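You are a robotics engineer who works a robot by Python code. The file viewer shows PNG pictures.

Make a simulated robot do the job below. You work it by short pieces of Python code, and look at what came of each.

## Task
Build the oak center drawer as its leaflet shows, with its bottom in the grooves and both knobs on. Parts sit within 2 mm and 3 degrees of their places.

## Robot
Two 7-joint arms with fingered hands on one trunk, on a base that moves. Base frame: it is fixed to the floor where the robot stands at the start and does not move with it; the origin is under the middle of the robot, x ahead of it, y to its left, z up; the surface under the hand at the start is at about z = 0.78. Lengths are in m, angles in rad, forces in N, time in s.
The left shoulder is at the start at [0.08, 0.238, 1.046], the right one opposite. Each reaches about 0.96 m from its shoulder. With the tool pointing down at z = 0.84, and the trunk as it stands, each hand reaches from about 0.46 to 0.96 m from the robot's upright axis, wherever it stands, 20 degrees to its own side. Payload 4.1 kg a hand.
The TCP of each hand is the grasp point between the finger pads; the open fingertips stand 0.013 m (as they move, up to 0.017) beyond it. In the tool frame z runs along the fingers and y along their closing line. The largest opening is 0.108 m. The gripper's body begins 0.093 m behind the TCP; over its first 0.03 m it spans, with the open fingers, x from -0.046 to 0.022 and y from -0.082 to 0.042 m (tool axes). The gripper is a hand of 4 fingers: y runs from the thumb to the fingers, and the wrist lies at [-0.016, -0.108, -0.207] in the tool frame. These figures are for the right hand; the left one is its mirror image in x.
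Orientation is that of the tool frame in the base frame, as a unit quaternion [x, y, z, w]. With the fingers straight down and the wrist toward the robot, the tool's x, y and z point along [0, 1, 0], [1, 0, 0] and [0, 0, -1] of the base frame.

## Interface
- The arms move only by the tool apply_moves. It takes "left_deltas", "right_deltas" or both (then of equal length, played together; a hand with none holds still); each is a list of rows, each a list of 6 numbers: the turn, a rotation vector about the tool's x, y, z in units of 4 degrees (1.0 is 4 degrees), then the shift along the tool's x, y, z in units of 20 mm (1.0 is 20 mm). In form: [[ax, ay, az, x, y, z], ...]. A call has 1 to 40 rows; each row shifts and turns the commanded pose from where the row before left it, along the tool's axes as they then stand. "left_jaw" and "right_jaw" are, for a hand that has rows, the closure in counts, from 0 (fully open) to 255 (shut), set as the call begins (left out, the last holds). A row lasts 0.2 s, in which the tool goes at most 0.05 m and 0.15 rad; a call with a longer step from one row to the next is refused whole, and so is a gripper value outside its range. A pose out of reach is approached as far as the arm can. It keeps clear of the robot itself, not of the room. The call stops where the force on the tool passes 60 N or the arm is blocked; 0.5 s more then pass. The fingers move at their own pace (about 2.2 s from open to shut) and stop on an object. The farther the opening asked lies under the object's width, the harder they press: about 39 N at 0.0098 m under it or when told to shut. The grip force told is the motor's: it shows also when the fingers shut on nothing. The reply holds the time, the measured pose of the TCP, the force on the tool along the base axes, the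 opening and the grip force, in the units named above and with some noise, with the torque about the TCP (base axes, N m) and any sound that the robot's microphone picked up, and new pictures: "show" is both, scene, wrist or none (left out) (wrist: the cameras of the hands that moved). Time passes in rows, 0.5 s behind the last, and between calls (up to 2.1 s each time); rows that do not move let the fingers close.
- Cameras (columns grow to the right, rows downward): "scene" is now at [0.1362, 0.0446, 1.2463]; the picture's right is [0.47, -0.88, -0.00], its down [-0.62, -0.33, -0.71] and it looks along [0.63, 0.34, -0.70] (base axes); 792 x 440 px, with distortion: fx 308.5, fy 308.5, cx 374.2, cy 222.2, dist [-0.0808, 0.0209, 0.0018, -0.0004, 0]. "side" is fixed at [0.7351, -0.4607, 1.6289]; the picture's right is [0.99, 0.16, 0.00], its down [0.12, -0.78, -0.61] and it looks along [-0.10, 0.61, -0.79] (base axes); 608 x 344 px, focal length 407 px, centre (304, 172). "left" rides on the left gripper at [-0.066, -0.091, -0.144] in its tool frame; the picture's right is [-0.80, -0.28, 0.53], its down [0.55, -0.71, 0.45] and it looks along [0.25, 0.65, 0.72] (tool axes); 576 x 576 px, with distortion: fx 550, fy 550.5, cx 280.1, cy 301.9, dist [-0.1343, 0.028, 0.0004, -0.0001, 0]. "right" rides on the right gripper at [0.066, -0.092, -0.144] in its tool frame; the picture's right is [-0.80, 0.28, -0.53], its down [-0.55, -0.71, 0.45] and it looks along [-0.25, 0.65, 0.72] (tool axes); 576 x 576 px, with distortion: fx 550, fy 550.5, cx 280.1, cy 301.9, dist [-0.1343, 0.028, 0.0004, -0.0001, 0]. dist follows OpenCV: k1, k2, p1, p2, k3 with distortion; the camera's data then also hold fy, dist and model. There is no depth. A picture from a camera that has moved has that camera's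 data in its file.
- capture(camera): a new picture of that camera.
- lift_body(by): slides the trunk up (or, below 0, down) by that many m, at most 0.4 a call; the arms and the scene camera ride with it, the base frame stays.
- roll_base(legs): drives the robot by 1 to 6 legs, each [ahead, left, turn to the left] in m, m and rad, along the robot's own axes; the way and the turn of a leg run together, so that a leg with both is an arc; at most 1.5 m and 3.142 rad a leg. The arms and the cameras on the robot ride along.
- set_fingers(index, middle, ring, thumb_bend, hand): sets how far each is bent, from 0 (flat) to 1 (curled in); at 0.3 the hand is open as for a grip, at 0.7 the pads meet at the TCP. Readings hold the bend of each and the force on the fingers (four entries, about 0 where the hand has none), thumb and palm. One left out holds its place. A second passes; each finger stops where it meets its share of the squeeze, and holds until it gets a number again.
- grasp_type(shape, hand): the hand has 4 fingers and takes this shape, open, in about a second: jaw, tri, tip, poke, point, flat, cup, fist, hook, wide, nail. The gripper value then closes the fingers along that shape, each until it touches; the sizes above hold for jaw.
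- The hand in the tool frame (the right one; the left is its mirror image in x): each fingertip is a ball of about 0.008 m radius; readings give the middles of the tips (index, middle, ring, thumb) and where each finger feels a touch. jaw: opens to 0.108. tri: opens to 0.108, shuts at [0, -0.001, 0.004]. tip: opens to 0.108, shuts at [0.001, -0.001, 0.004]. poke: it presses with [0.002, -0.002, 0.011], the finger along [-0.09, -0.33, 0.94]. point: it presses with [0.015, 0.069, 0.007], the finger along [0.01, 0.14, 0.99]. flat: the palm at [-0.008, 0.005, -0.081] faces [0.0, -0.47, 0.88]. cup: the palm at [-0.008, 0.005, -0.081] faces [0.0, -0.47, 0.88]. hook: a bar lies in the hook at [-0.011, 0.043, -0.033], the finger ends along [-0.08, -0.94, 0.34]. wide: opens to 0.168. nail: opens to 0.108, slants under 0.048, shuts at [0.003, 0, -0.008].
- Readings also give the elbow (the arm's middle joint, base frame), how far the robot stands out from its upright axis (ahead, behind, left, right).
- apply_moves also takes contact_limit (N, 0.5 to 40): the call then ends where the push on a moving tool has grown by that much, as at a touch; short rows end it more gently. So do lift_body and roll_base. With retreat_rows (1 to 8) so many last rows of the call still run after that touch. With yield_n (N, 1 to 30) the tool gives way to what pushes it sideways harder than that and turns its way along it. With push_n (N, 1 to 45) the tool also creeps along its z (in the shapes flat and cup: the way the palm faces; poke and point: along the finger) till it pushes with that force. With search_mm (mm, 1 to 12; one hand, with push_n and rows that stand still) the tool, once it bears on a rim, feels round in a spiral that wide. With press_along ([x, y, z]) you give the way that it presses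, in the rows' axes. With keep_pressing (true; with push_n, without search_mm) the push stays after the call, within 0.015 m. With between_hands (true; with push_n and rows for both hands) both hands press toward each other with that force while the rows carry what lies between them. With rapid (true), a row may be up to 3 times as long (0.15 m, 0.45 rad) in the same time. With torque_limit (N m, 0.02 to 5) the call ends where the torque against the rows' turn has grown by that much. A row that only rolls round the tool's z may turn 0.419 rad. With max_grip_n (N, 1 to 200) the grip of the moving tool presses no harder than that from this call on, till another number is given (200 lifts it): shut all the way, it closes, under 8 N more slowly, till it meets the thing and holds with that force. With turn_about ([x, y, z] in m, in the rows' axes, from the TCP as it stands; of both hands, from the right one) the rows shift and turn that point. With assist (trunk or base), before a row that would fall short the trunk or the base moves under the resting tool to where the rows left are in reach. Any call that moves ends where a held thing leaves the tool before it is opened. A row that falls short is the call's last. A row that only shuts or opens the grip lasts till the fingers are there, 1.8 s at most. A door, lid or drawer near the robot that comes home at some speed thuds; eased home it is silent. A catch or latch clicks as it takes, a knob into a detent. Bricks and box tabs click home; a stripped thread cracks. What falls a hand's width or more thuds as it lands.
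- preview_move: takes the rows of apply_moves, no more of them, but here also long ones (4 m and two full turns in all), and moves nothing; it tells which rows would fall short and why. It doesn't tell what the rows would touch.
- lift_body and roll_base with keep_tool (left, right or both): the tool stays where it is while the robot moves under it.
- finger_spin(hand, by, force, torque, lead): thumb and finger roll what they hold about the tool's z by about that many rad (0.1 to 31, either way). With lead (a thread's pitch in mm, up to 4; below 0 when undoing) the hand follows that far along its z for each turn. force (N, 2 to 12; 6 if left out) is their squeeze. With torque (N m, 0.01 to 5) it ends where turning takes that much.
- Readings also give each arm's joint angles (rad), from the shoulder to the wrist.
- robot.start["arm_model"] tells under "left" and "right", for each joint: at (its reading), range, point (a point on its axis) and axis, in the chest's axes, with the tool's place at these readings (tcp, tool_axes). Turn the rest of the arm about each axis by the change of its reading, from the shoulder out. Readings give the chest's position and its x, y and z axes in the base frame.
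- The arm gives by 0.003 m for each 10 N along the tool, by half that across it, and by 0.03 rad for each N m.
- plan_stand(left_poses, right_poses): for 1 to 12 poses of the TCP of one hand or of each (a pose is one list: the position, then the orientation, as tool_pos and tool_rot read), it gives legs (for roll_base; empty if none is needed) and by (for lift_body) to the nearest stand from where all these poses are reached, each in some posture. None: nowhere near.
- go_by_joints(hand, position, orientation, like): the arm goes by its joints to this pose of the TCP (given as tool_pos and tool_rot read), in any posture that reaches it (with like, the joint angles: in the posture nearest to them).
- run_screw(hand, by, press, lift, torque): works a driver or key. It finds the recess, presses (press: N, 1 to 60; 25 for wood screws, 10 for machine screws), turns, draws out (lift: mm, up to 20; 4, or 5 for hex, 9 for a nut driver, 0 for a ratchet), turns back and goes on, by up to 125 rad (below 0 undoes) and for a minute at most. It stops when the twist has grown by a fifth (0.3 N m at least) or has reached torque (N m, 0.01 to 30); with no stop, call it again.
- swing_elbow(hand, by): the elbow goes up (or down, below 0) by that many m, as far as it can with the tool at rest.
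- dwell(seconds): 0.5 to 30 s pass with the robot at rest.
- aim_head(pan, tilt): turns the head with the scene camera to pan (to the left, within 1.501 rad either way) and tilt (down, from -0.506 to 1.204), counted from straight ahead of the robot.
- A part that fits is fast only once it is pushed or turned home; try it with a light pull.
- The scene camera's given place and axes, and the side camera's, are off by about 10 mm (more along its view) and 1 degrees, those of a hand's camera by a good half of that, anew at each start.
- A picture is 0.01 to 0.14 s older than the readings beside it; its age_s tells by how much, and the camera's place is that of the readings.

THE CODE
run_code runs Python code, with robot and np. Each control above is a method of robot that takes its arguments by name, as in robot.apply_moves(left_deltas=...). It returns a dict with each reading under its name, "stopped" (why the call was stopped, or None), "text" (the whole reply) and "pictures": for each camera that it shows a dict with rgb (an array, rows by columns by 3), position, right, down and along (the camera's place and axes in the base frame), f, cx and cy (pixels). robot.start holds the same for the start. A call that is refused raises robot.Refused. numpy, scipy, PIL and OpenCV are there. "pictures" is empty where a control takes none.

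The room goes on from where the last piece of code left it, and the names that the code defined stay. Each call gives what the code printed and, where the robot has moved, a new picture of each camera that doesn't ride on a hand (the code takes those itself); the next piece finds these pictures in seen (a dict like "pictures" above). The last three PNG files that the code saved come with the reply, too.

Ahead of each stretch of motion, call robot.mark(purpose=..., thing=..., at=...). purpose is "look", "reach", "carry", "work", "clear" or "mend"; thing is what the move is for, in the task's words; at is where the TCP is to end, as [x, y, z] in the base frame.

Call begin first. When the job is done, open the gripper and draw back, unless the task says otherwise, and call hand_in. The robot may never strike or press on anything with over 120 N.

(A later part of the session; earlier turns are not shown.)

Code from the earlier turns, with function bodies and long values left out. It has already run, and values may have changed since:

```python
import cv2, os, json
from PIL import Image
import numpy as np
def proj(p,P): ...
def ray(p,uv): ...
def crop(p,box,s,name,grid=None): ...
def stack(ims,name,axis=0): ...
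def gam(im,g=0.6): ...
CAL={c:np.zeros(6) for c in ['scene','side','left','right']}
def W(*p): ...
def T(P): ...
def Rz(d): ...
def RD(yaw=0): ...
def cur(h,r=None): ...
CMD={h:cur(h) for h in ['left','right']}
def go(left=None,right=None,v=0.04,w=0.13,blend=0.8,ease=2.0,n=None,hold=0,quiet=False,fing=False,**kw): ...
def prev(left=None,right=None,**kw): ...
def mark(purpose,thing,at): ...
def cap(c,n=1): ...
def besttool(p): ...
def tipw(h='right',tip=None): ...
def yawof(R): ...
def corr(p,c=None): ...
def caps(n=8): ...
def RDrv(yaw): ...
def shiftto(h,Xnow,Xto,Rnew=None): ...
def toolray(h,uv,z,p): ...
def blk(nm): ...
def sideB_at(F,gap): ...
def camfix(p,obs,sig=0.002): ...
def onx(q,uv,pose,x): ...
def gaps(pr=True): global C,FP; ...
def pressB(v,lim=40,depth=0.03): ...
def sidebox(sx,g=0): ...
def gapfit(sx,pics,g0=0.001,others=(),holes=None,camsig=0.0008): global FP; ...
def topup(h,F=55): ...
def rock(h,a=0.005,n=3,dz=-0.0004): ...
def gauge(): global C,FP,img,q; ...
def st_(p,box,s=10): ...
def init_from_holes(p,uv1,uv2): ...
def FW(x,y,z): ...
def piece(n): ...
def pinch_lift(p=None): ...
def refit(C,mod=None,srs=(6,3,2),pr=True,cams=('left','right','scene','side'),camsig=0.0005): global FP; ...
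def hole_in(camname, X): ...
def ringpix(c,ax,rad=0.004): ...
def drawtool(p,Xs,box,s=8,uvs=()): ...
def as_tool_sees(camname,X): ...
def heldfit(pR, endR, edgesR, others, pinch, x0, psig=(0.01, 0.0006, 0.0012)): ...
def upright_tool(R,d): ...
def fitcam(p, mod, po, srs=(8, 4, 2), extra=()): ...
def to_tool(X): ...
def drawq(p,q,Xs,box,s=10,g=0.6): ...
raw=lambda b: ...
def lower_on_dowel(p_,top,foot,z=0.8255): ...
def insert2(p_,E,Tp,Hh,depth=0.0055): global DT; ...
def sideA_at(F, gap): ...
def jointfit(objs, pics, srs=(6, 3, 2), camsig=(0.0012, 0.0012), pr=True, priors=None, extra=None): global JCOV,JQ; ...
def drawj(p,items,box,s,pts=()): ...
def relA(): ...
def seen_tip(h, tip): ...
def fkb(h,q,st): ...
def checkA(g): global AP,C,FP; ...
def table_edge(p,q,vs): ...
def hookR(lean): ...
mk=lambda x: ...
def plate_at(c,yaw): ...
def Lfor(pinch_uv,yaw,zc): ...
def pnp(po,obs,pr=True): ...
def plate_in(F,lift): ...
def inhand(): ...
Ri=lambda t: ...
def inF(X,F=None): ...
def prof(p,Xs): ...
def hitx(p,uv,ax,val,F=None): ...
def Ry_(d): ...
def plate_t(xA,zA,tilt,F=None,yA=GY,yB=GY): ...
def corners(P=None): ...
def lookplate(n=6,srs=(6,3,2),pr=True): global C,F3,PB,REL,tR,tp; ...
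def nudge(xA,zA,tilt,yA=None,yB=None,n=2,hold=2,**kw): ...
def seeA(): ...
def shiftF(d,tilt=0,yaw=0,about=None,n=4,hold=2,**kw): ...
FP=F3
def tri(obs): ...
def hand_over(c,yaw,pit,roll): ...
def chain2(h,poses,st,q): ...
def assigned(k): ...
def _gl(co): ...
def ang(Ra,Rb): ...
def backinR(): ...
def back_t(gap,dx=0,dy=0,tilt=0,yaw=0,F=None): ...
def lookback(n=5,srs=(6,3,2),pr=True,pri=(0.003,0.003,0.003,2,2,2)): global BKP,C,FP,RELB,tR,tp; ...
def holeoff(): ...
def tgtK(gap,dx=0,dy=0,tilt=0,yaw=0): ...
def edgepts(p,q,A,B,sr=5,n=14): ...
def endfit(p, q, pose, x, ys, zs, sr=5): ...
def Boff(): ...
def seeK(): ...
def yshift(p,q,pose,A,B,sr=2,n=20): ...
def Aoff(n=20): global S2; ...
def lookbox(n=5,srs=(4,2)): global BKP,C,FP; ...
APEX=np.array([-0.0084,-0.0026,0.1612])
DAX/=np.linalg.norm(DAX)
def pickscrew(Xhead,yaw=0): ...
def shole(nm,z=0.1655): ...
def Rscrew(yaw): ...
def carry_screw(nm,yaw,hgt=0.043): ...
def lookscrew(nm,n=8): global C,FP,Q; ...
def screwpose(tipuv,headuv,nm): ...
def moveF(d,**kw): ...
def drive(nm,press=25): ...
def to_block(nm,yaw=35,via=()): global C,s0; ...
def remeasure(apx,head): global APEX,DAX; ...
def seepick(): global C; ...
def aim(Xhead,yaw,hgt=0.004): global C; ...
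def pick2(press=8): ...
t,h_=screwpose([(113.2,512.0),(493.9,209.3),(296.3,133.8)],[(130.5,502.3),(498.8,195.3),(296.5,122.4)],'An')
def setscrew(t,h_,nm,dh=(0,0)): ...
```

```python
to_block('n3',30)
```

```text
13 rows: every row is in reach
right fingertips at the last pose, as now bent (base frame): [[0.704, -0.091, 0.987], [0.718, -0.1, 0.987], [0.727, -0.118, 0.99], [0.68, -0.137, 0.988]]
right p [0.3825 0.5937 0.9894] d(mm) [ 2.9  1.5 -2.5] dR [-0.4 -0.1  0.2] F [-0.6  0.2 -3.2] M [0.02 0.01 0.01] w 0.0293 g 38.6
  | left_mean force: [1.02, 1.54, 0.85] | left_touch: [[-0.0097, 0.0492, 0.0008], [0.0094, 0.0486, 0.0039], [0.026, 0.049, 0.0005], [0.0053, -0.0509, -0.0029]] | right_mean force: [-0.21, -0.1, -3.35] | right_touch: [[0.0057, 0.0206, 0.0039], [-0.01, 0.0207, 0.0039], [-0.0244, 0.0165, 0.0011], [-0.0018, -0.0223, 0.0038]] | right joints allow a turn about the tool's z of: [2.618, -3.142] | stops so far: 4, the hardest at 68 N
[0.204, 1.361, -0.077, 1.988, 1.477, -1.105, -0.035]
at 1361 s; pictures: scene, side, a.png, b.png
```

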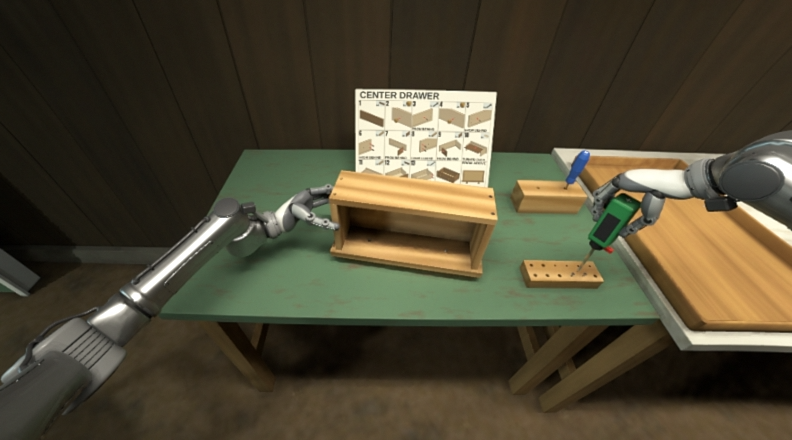

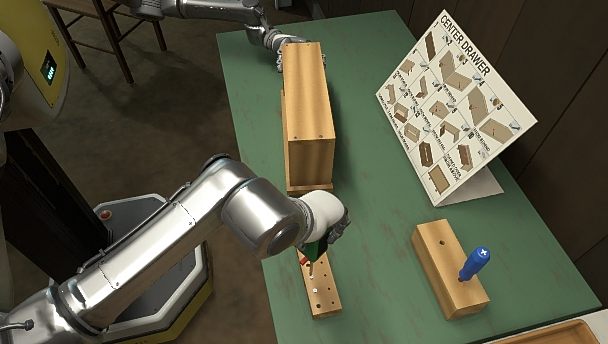

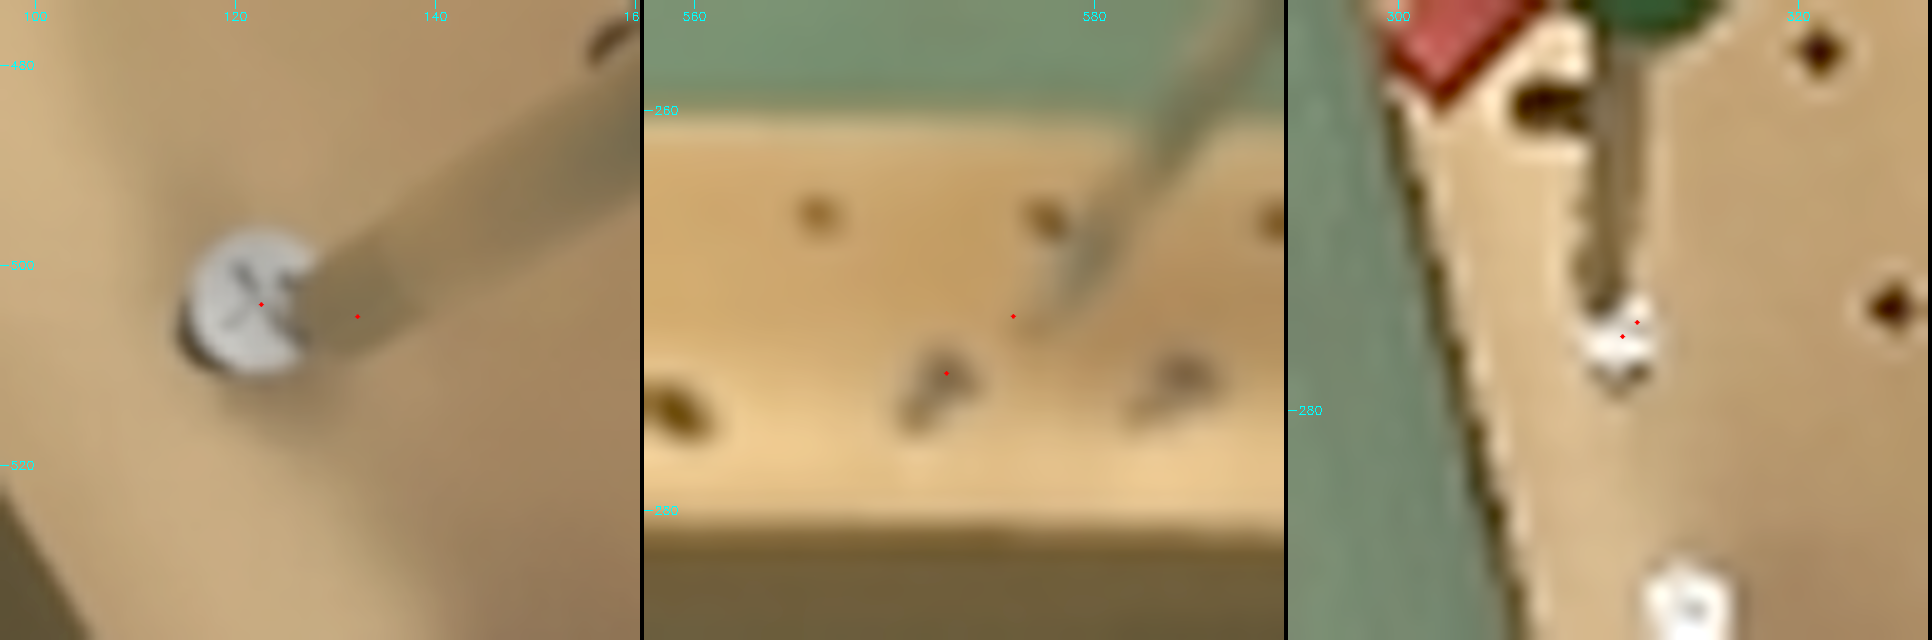

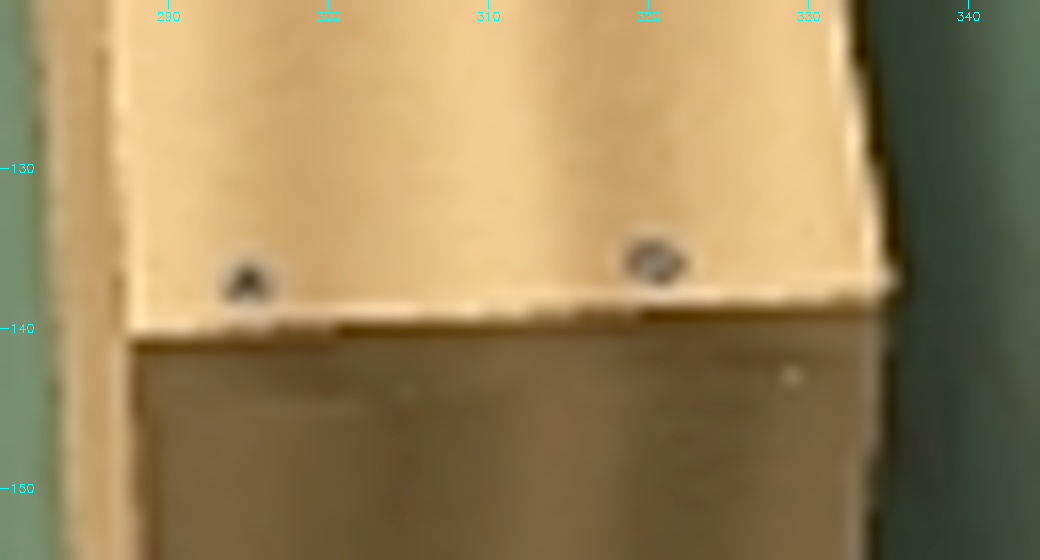

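```python
Xh=remeasure([(127.8,505.4),(577.0,271.2),(310.2,275.2)],(122.6,503.6))
mark('reach','screw',CMD['right'][0]-[0,0,0.006])
aim(Xh,30)
```

```text
apex [-0.0075 -0.007   0.1567] [array([-0.2,  0.8]), array([-0.2, -0.2]), array([-0.1,  0. ])] [-0.0074 -0.0066  0.1567] [-0.0152 -0.0311  0.9994] head [0.3848 0.5928 0.8205] apex-head [ 0.0022 -0.0026  0.013 ]
apex-head [0.0004 0.0002 0.0031]
at 1362 s; pictures: scene, side, a.png
```

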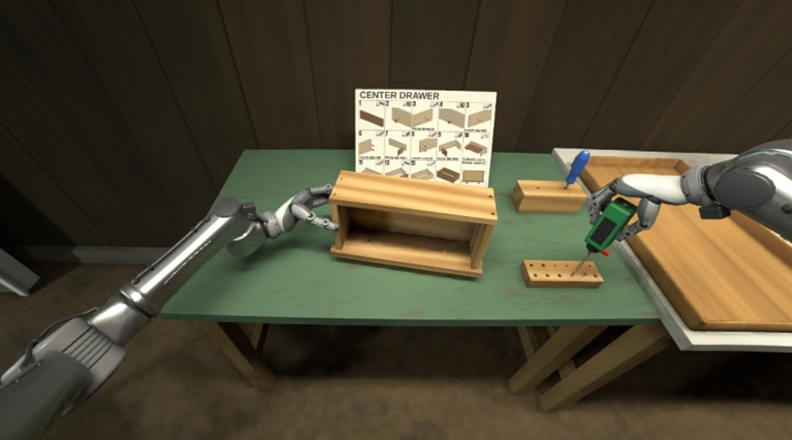

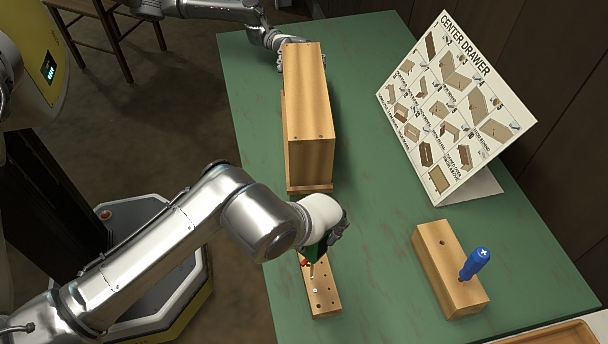

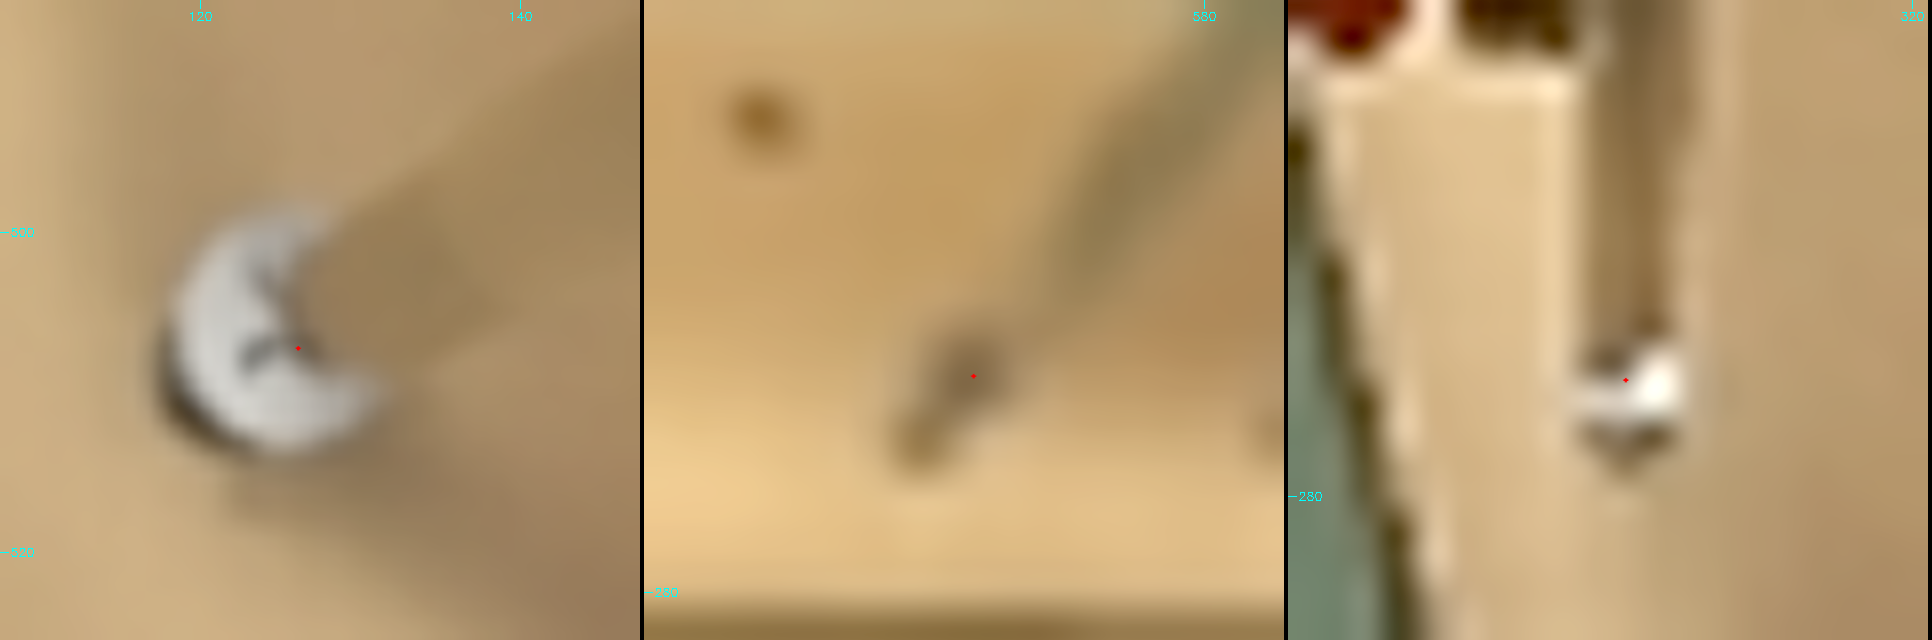

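```python
r=pick2()
```

```text
85.39999999999986 ['turned: 0.0', 'stopped: the bit has found no recess']
[0.3891 0.5868 0.9732] [0.389  0.5914 0.8162]
yaw 30.17872791086836
at 1448 s; pictures: scene, side, a.png
```

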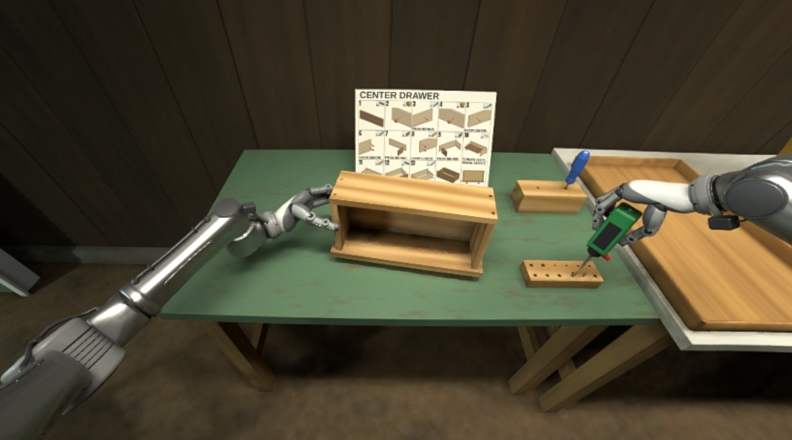

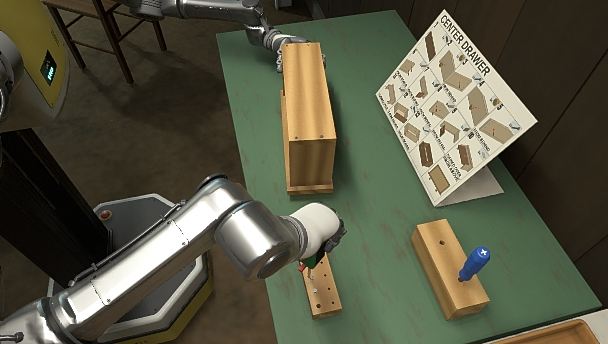

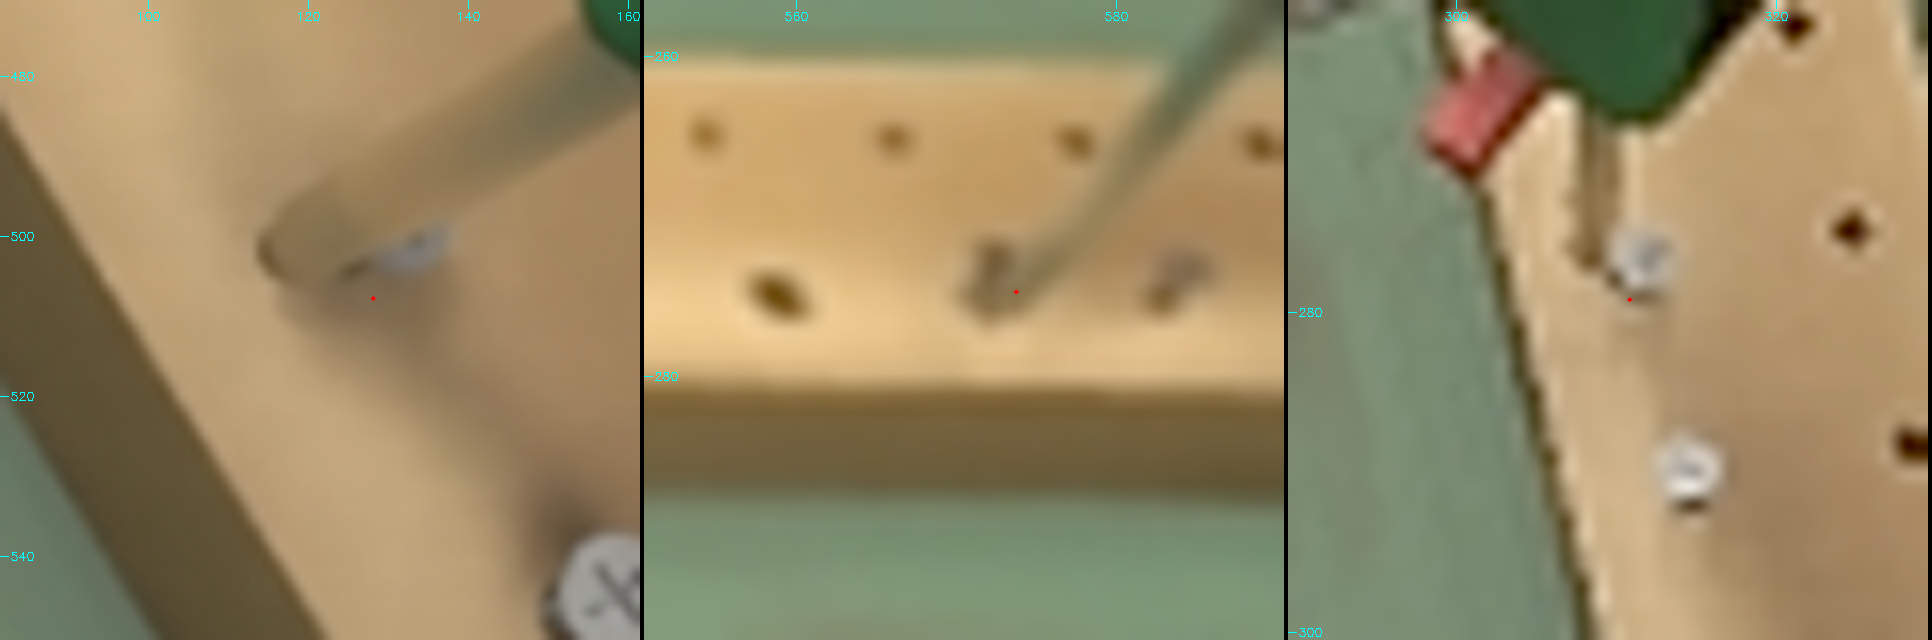

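```python
import inspect
print(cur('right'), CMD['right'], RD['right'].keys() if isinstance(RD,dict) and 'right' in RD else None)
CMD['right']=cur('right'); p,R=CMD['right']
mark('mend','screw',p+[0,0,0.02])
r=go(right=[p+[0,0,0.020]],v=0.008,ease=1.5,hold=3)
C=caps(8); X=W(tipw(tip=APEX)); s0=blk('n3'); print(s0)
out=[]
for c,r_ in(('right',40),('scene',16),('side',16)):
    u=proj(corr(C[c]),X-[0,0,0.004])[0]; b=(int(u[0]-r_),int(u[1]-r_),int(u[0]+r_),int(u[1]+r_)); print(c,b)
    out.append(gam(crop(C[c],b,640//(2*r_),None,10 if c=='right' else 5),0.8))
stack(out,'a.png',1)
Image.fromarray(C['right']['rgb']).save('b.png')
```

```text
(array([0.3891, 0.5868, 0.9732]), array([[-0.8629, -0.5016, -0.062 ],
       [-0.5043,  0.8625,  0.0416],
       [ 0.0326,  0.0672, -0.9972]])) (array([0.3891, 0.5868, 0.9732]), array([[-0.8629, -0.5016, -0.062 ],
       [-0.5043,  0.8625,  0.0416],
       [ 0.0326,  0.0672, -0.9972]])) None
right p [0.3887 0.5882 0.9933] d(mm) [-0.4  1.4  0.1] dR [ 0. -0.  0.] F [-0.   0.2 -3.5] M [-0.   -0.01 -0.01] w 0.028 g 39.2
  | left_mean force: [0.45, 0.33, 0.46] | left_touch: [[-0.0101, 0.048, 0.001], [0.0092, 0.0478, 0.0056], [0.0272, 0.0477, -0.0002], [0.0062, -0.0519, -0.0029]] | right_mean force: [0.26, 0.09, -3.0] | right_touch: [[0.0108, 0.0204, 0.0038], [-0.01, 0.0206, 0.0053], [-0.0217, 0.0164, -0.0002], [-0.0007, -0.0217, 0.0032]] | right joints allow a turn about the tool's z of: [2.618, -3.142] | stops so far: 4, the hardest at 68 N
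[0.3856 0.5941 0.8203]
right (86, 467, 166, 547)
scene (560, 254, 592, 286)
side (295, 259, 327, 291)
at 1450 s; pictures: scene, side, a.png, b.png
```

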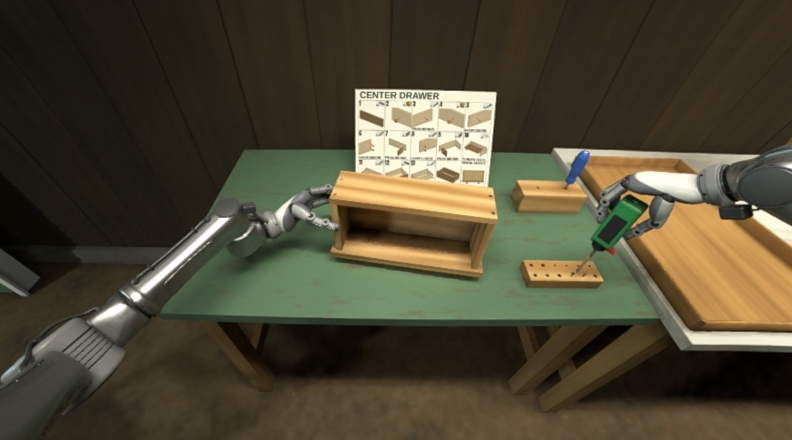

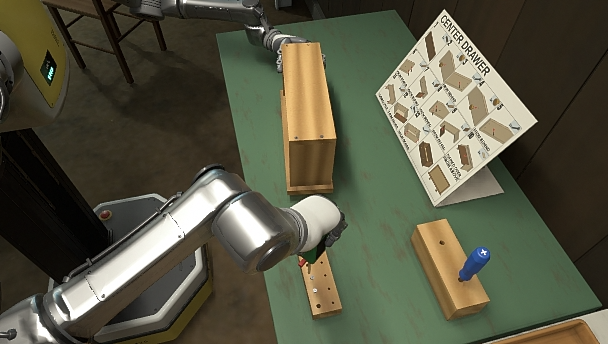

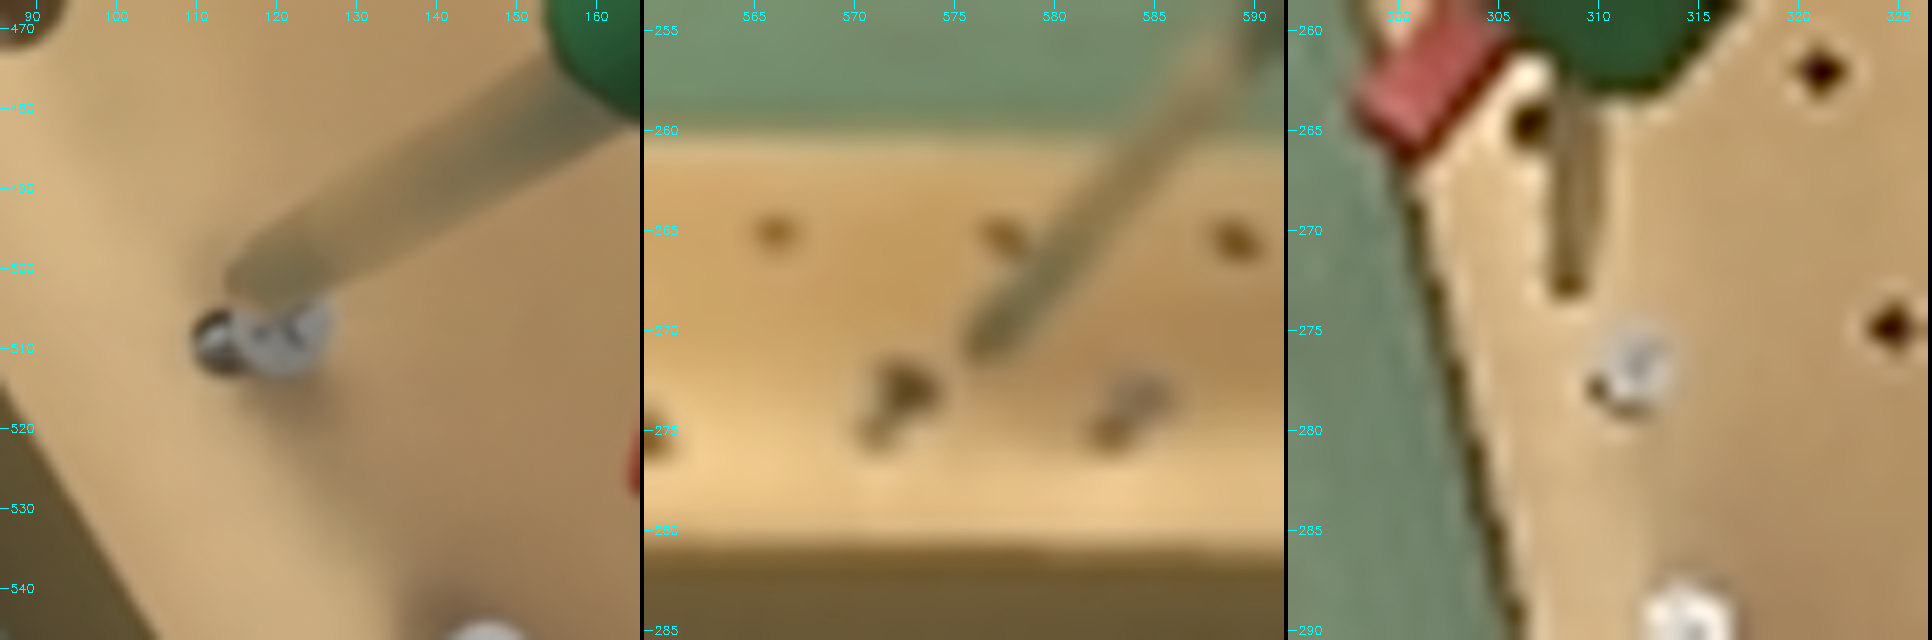

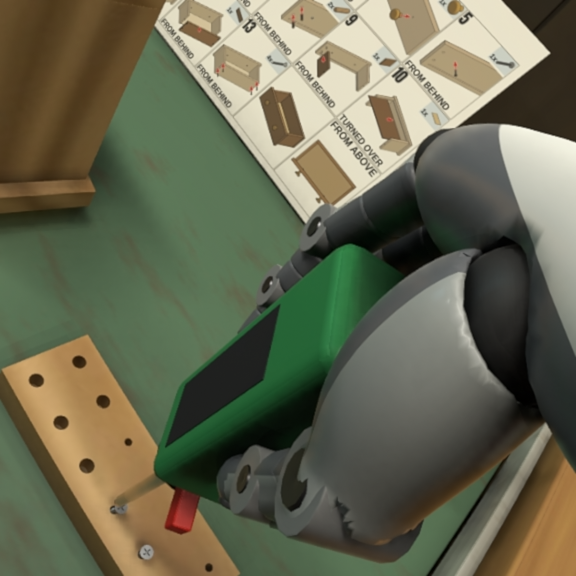

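```python
print(APEX,DAX)
A_old=APEX.copy()
Xh=remeasure([(115,502.5),(576.2,271.2),(308.4,273.2)],(120.7,507.6))
q3=[corr(C['right'],CAL['right']),corr(C['scene']),corr(C['side'])]
print(tri(list(zip(q3,[(120.7,507.6),(572.6,273),(312,276.6)]))))
tp,tR=besttool(C['right']); print(tR@DAX, yawof(tR))
# bit's shaft direction from two cameras
def plane(q,a,b):
    d1=T(ray(q,np.array(a,float))[0]); d2=T(ray(q,np.array(b,float))[0]); n=np.cross(d1,d2); return n/np.linalg.norm(n)
ns=[plane(q3[0],(120,500),(155,480)),plane(q3[1],(576.8,270.3),(589,256.8)),plane(q3[2],(308.4,272),(308.9,263.5))]
U,S_,Vt=np.linalg.svd(np.array(ns)); print(Vt[2],S_)
```

```text
[-0.0074 -0.0066  0.1567] [-0.0152 -0.0311  0.9994]
apex [-0.0005 -0.0083  0.1573] [array([-0., -0.]), array([-0., -0.]), array([-0.,  0.])] [-0.0005 -0.0083  0.1573] [ 0.0287 -0.042   0.9987] head [0.387  0.5945 0.8205] apex-head [-0.0037 -0.0072  0.0158]
(array([0.3862, 0.5946, 0.8195]), [array([-1.2, -1.1]), array([ 0.1, -0.2]), array([0. , 0.4])])
[-0.0666 -0.0104 -0.9977] 30.261181078738755
[-0.058   0.0094 -0.9983] [1.3289 1.1109 0.0042]
at 1450 s; pictures: none, as the robot has not moved
```

```python
tp,tR=besttool(C['right'])
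Xh3=np.array([0.3866,0.5945,0.8200])
t=shiftto('right',tp+tR@APEX,Xh3+[0,0,0.0035],RDrv(30))
mark('mend','screw',t[0])
r=go(right=[(t[0]+[0,0,0.004],t[1]),t],v=0.006,w=0.03,ease=1.5,hold=3)
C=caps(10); X=W(tipw(tip=APEX))
def look3(X,rs=(16,10,10)):
    out=[]
    for c,r_ in zip(('right','scene','side'),rs):
        u=proj(corr(C[c],CAL['right']) if c=='right' else corr(C[c]),X)[0]; b=(int(u[0]-r_),int(u[1]-r_),int(u[0]+r_),int(u[1]+r_)); print(c,u.round(1),b)
        out.append(gam(crop(C[c],b,640//(2*r_),None,5),0.9))
    stack(out,'a.png',1)
look3(W(Xh3))
tp,tR=besttool(C['right']); print('apex-head',tp+tR@APEX-Xh3, tR@DAX)
```

```text
right p [0.3821 0.5942 0.9811] d(mm) [0.2 1.5 0.7] dR [-0.4  0.1 -0.2] F [ 0.1  0.8 -3.2] M [0.   0.03 0.03] w 0.028 g 39.1
  | left_mean force: [0.16, -0.07, 0.4] | left_touch: [[-0.0101, 0.0481, 0.0012], [0.0089, 0.0475, 0.0052], [0.0273, 0.0482, 0.0001], [0.0067, -0.0519, -0.0029]] | right_mean force: [0.24, -0.06, -3.26] | right_touch: [[0.0119, 0.0193, 0.0043], [-0.01, 0.0219, 0.0048], [-0.0218, 0.0162, 0.0006], [-0.0009, -0.0216, 0.0031]] | right joints allow a turn about the tool's z of: [2.618, -3.142] | stops so far: 4, the hardest at 68 N
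right [112.9 507.3] (96, 491, 128, 523)
scene [573.  272.8] (563, 262, 583, 282)
side [312.  277.1] (302, 267, 322, 287)
apex-head [-0.0016  0.001   0.0036] [-0.0059 -0.0053 -1.    ]
at 1452 s; pictures: scene, side, a.png
```

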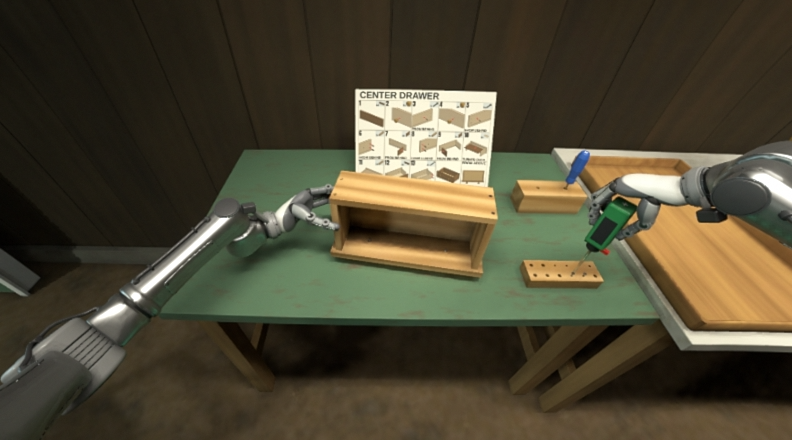

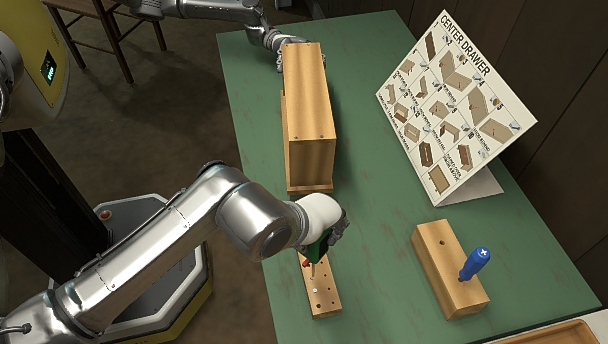

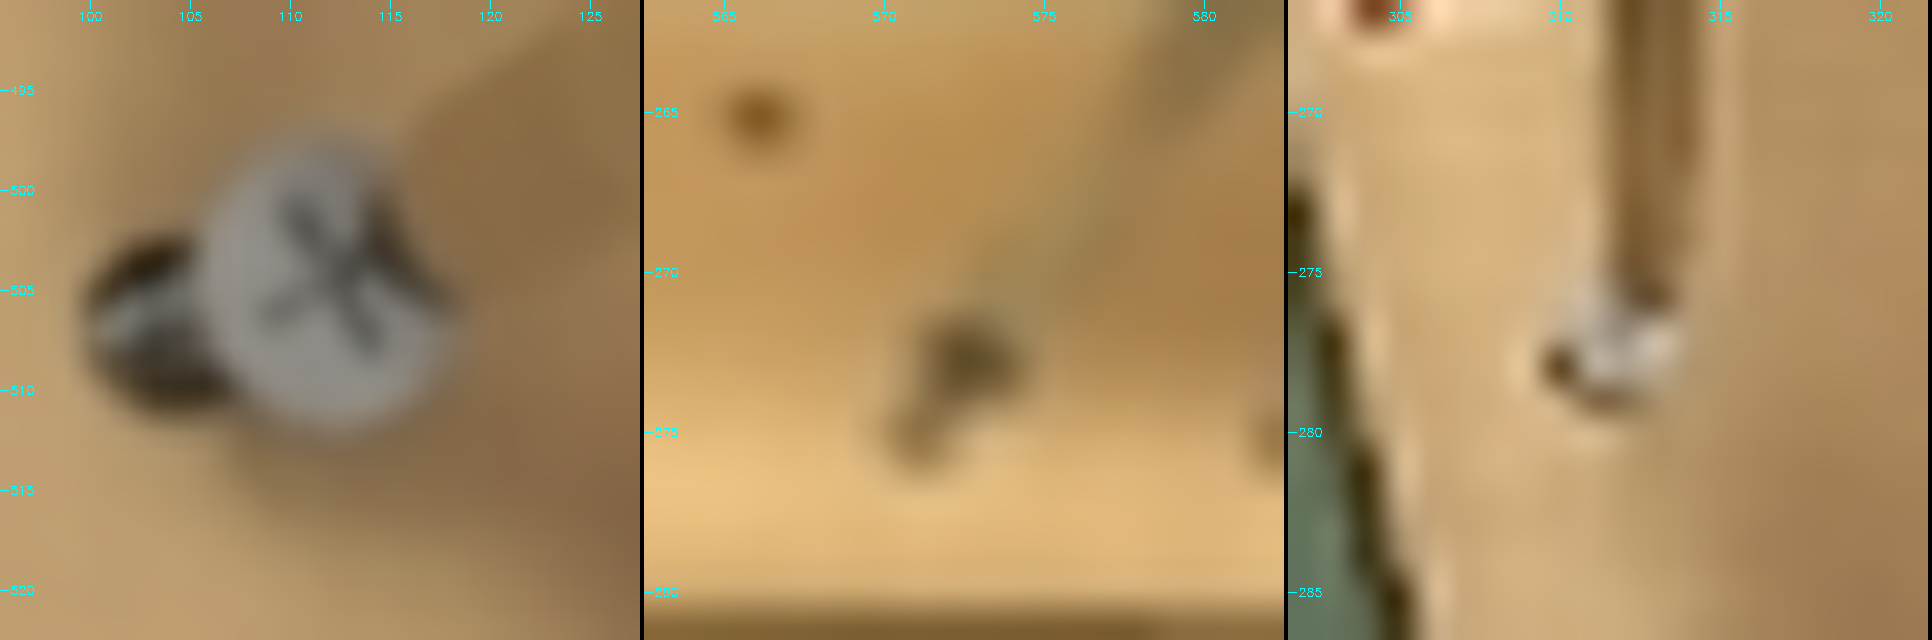

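```python
S_=cap('side',30)['rgb'].astype(float); Rr=cap('right',20)['rgb'].astype(float)
np.set_printoptions(linewidth=200)
print(np.arange(307,319))
for y in range(264,283): print(y,S_[y,307:319,0].round().astype(int),' ',(S_[y,307:319,2]/S_[y,307:319,0]*100).round().astype(int))
im=Rr[470:525,92:160].astype(np.uint8)
g=cv2.resize(im,None,fx=14,fy=14,interpolation=cv2.INTER_LANCZOS4).astype(float)
g=np.clip((g-40)*2,0,255).astype(np.uint8)
Image.fromarray(g).save('a.png')
```

```text
[307 308 309 310 311 312 313 314 315 316 317 318]
264 [ 83  64  85 213 192  79  95 122 160 183 174 170]   [13  0 22 66 64 30 51 58 62 62 55 52]
265 [ 72  61  65 198 194  86  97 121 175 173 170 170]   [ 7  2  0 62 62 28 40 46 57 53 51 51]
266 [121 117  79 215 195  96 105 123 185 173 171 173]   [40 40  8 63 61 32 41 43 57 51 50 51]
267 [235 231 222 207 194 102 113 123 187 175 173 174]   [64 64 62 59 59 33 42 41 57 52 51 51]
268 [216 213 211 206 197 111 121 126 184 173 175 176]   [57 57 56 57 59 36 43 42 57 51 51 52]
269 [216 214 213 206 184 117 124 128 183 173 173 171]   [56 56 56 56 55 38 43 41 56 52 51 51]
270 [214 211 208 207 185 126 128 130 186 173 173 172]   [57 55 55 57 55 40 43 41 57 53 52 52]
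271 [217 214 212 211 189 131 131 129 185 173 171 170]   [58 57 56 57 56 41 43 40 57 53 52 52]
272 [211 211 209 209 190 131 131 143 186 175 173 172]   [56 56 56 57 56 41 43 46 56 53 53 52]
273 [209 210 209 208 201 126 127 154 186 177 174 172]   [56 56 56 58 59 40 42 50 57 54 53 52]
274 [210 210 208 207 199 121 122 151 185 176 175 171]   [57 57 56 59 62 42 42 50 57 53 53 51]
275 [210 211 208 206 189 111 117 165 184 173 173 171]   [57 57 59 64 67 48 45 56 57 53 53 52]
276 [206 206 206 198 188 124 103 164 176 172 171 170]   [56 57 61 68 76 66 49 60 57 53 53 52]
277 [204 208 210 174 171 148 192 176 172 171 169 167]   [56 58 63 68 80 80 78 65 57 54 52 51]
278 [203 209 213  92 172 167 181 169 171 169 167 165]   [56 58 63 36 77 78 73 62 56 53 51 51]
279 [202 205 211 182 124 127 160 172 170 167 163 161]   [56 57 61 61 52 55 61 58 54 52 51 50]
280 [202 209 210 208 205 181 169 173 169 164 161 160]   [56 57 59 61 63 59 55 55 53 51 50 49]
281 [203 210 208 201 199 182 172 172 167 162 157 155]   [57 58 58 57 58 55 53 53 52 51 50 49]
282 [196 202 204 197 196 182 176 173 167 162 157 154]   [56 57 57 56 58 55 54 53 52 52 50 49]
at 1452 s; pictures: a.png
```

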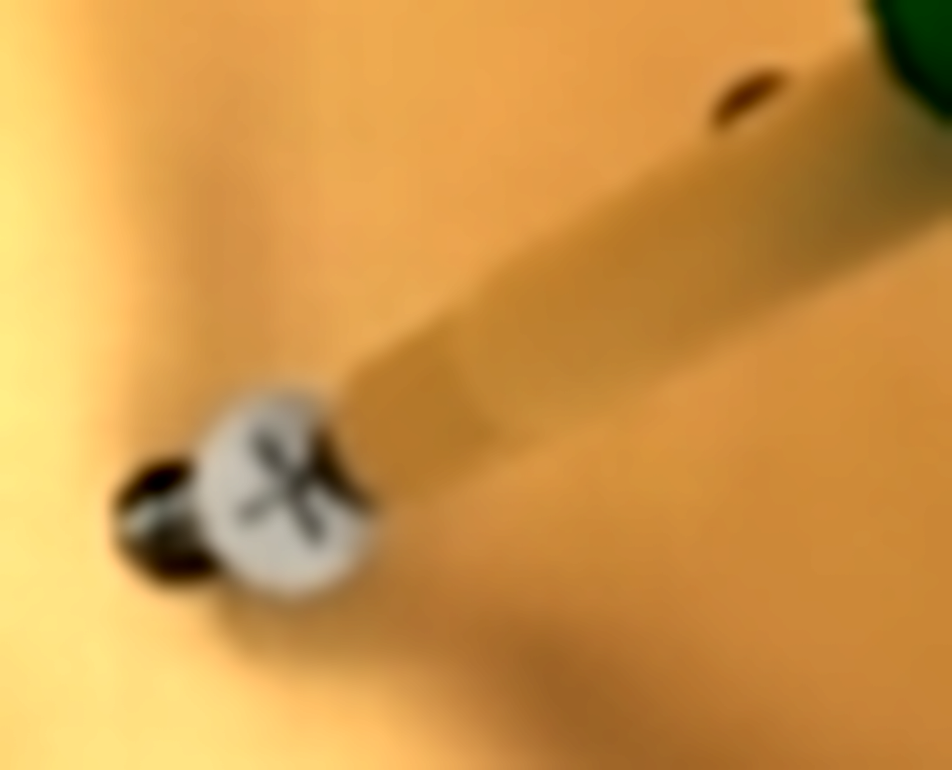

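```python
p,R=CMD['right']; z0=cur('right')[0][2]
d=np.array([-0.0002,-0.0014,0])
mark('mend','screw',p+d-[0,0,0.006])
r=go(right=[p+d-[0,0,0.001],p+d-[0,0,0.009]],v=0.001,ease=0,blend=0.2,contact_limit=3); print('down',z0-cur('right')[0][2])
C=caps(12); look3(W(Xh3))
def bigR(box=(92,470,160,525),n=15):
    im=cap('right',n)['rgb'][box[1]:box[3],box[0]:box[2]]
    g=cv2.resize(im,None,fx=14,fy=14,interpolation=cv2.INTER_LANCZOS4).astype(float)
    Image.fromarray(np.clip((g-40)*1.8,0,255).astype(np.uint8)).save('b.png')
bigR()
tp,tR=besttool(C['right']); print('apex-head',tp+tR@APEX-Xh3, tR@DAX)
```

```text
STOPPED: stopped in row 6 (right hand): the force on the tool changed by as much as was asked; the commanded pose now lies on the row's line, as far along as the tool got
right p [0.3821 0.593  0.9798] d(mm) [0.3 1.7 8.4] dR [-0.4  0.1 -0.2] F [-0.4 -0.2 -1.9] M [-0.01  0.    0.03] w 0.028 g 38.4
  | left_touch: [[-0.0099, 0.0475, 0.0009], [0.0097, 0.048, 0.0042], [0.0276, 0.0477, 0.0002], [0.0056, -0.0518, -0.0036]] | right_touch: [[0.0102, 0.0183, 0.0032], [-0.0102, 0.021, 0.005], [-0.0206, 0.0164, -0.0006], [-0.0017, -0.0225, 0.0031]] | right joints allow a turn about the tool's z of: [2.618, -3.142] | stops so far: 4, the hardest at 68 N | stopped in row 6 (right hand): the force on the tool changed by as much as was asked; the commanded pose now lies on the row's line, as far along as the tool got
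down 0.0012999999999999678
right [114.  503.7] (98, 487, 130, 519)
scene [573.  272.7] (562, 262, 582, 282)
side [312.  277.1] (302, 267, 322, 287)
apex-head [-0.0004 -0.0004  0.0032] [-0.0053 -0.0039 -1.    ]
at 1454 s; pictures: scene, side, a.png, b.png
```

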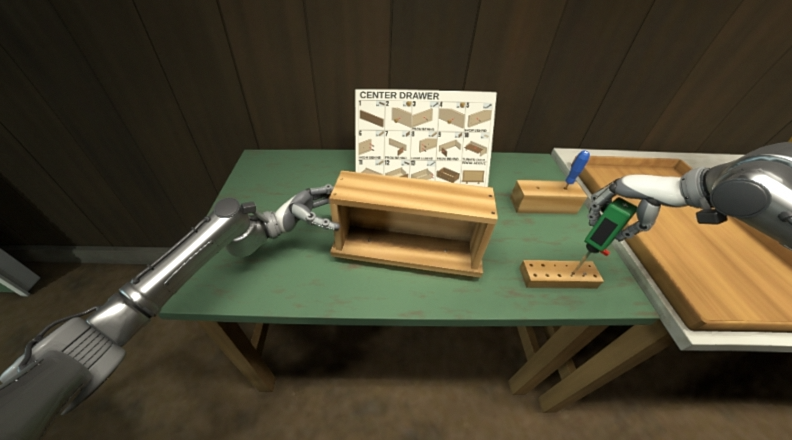

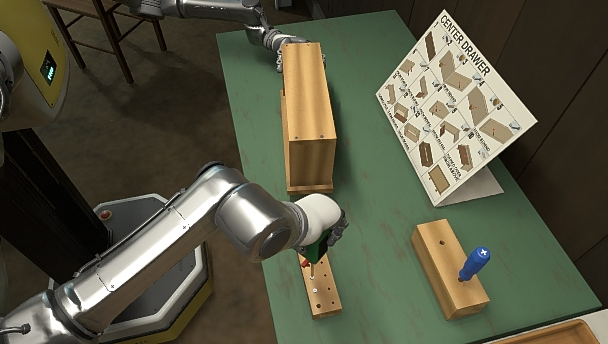

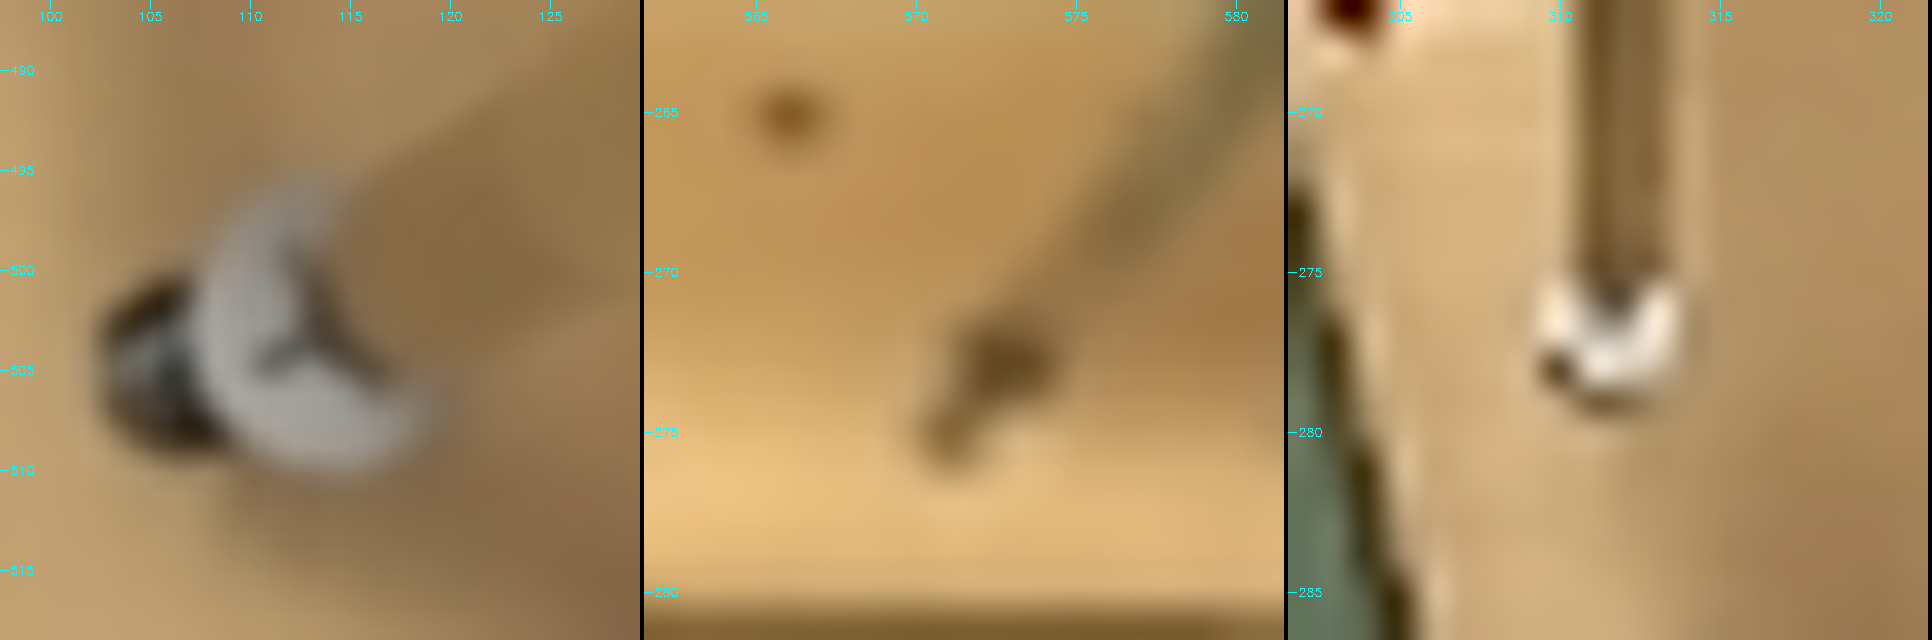

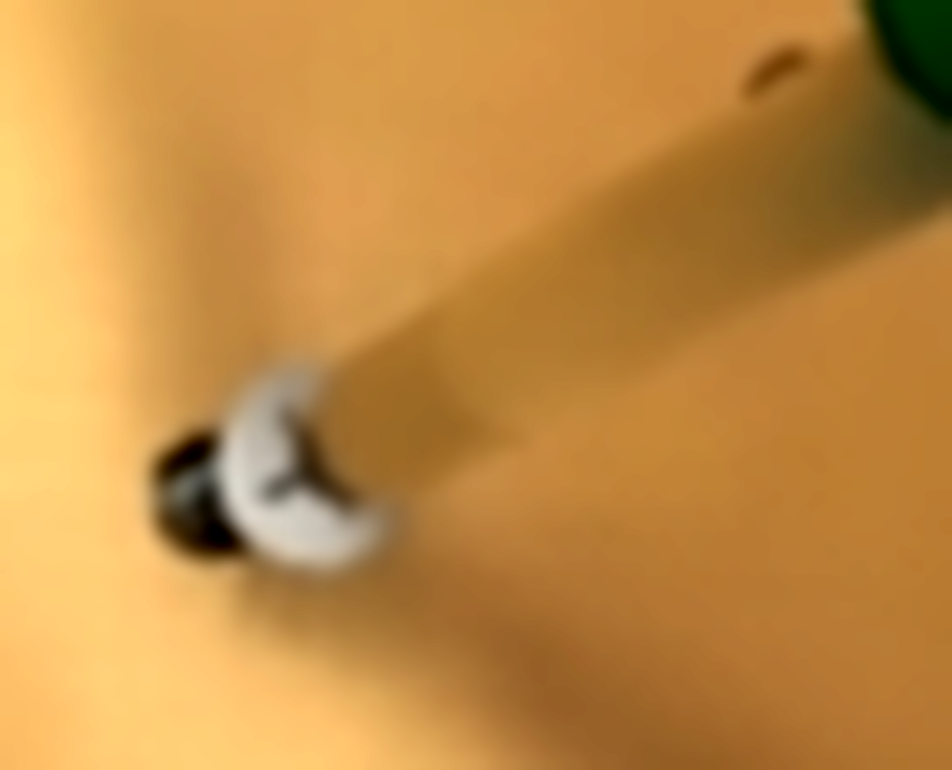

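```python
A2=toolray('right',(113.9,502.9),0.1597,C['right']); print(A2,APEX)
pc,Rc=cur('right'); print(pc,CMD['right'][0])
p,R=CMD['right']; piv=p+R@A2; z0=pc[2]
def rollw(p,R,piv,deg,n=14):
    return [(piv+Rz(a)@(p-piv),Rz(a)@R) for a in np.linspace(0,deg,n+1)[1:]]
print(Rz(90))
w=rollw(p,R,piv,-70)
print(yawof(w[-1][1]),w[-1][0])
pv=prev(right=w,v=0.01,w=0.07)
```

```text
[-0.0005 -0.0081  0.1597] [-0.0005 -0.0083  0.1573]
[0.3821 0.593  0.9798] [0.3821 0.593  0.9798]
[[ 0. -1.  0.]
 [ 1.  0.  0.]
 [ 0.  0.  1.]]
-40.1686520636363 [0.3849 0.5977 0.9798]
20 rows: every row is in reach
right fingertips at the last pose, as now bent (base frame): [[0.726, -0.112, 0.976], [0.723, -0.132, 0.976], [0.709, -0.147, 0.981], [0.674, -0.11, 0.976]]
at 1454 s; pictures: scene, side
```

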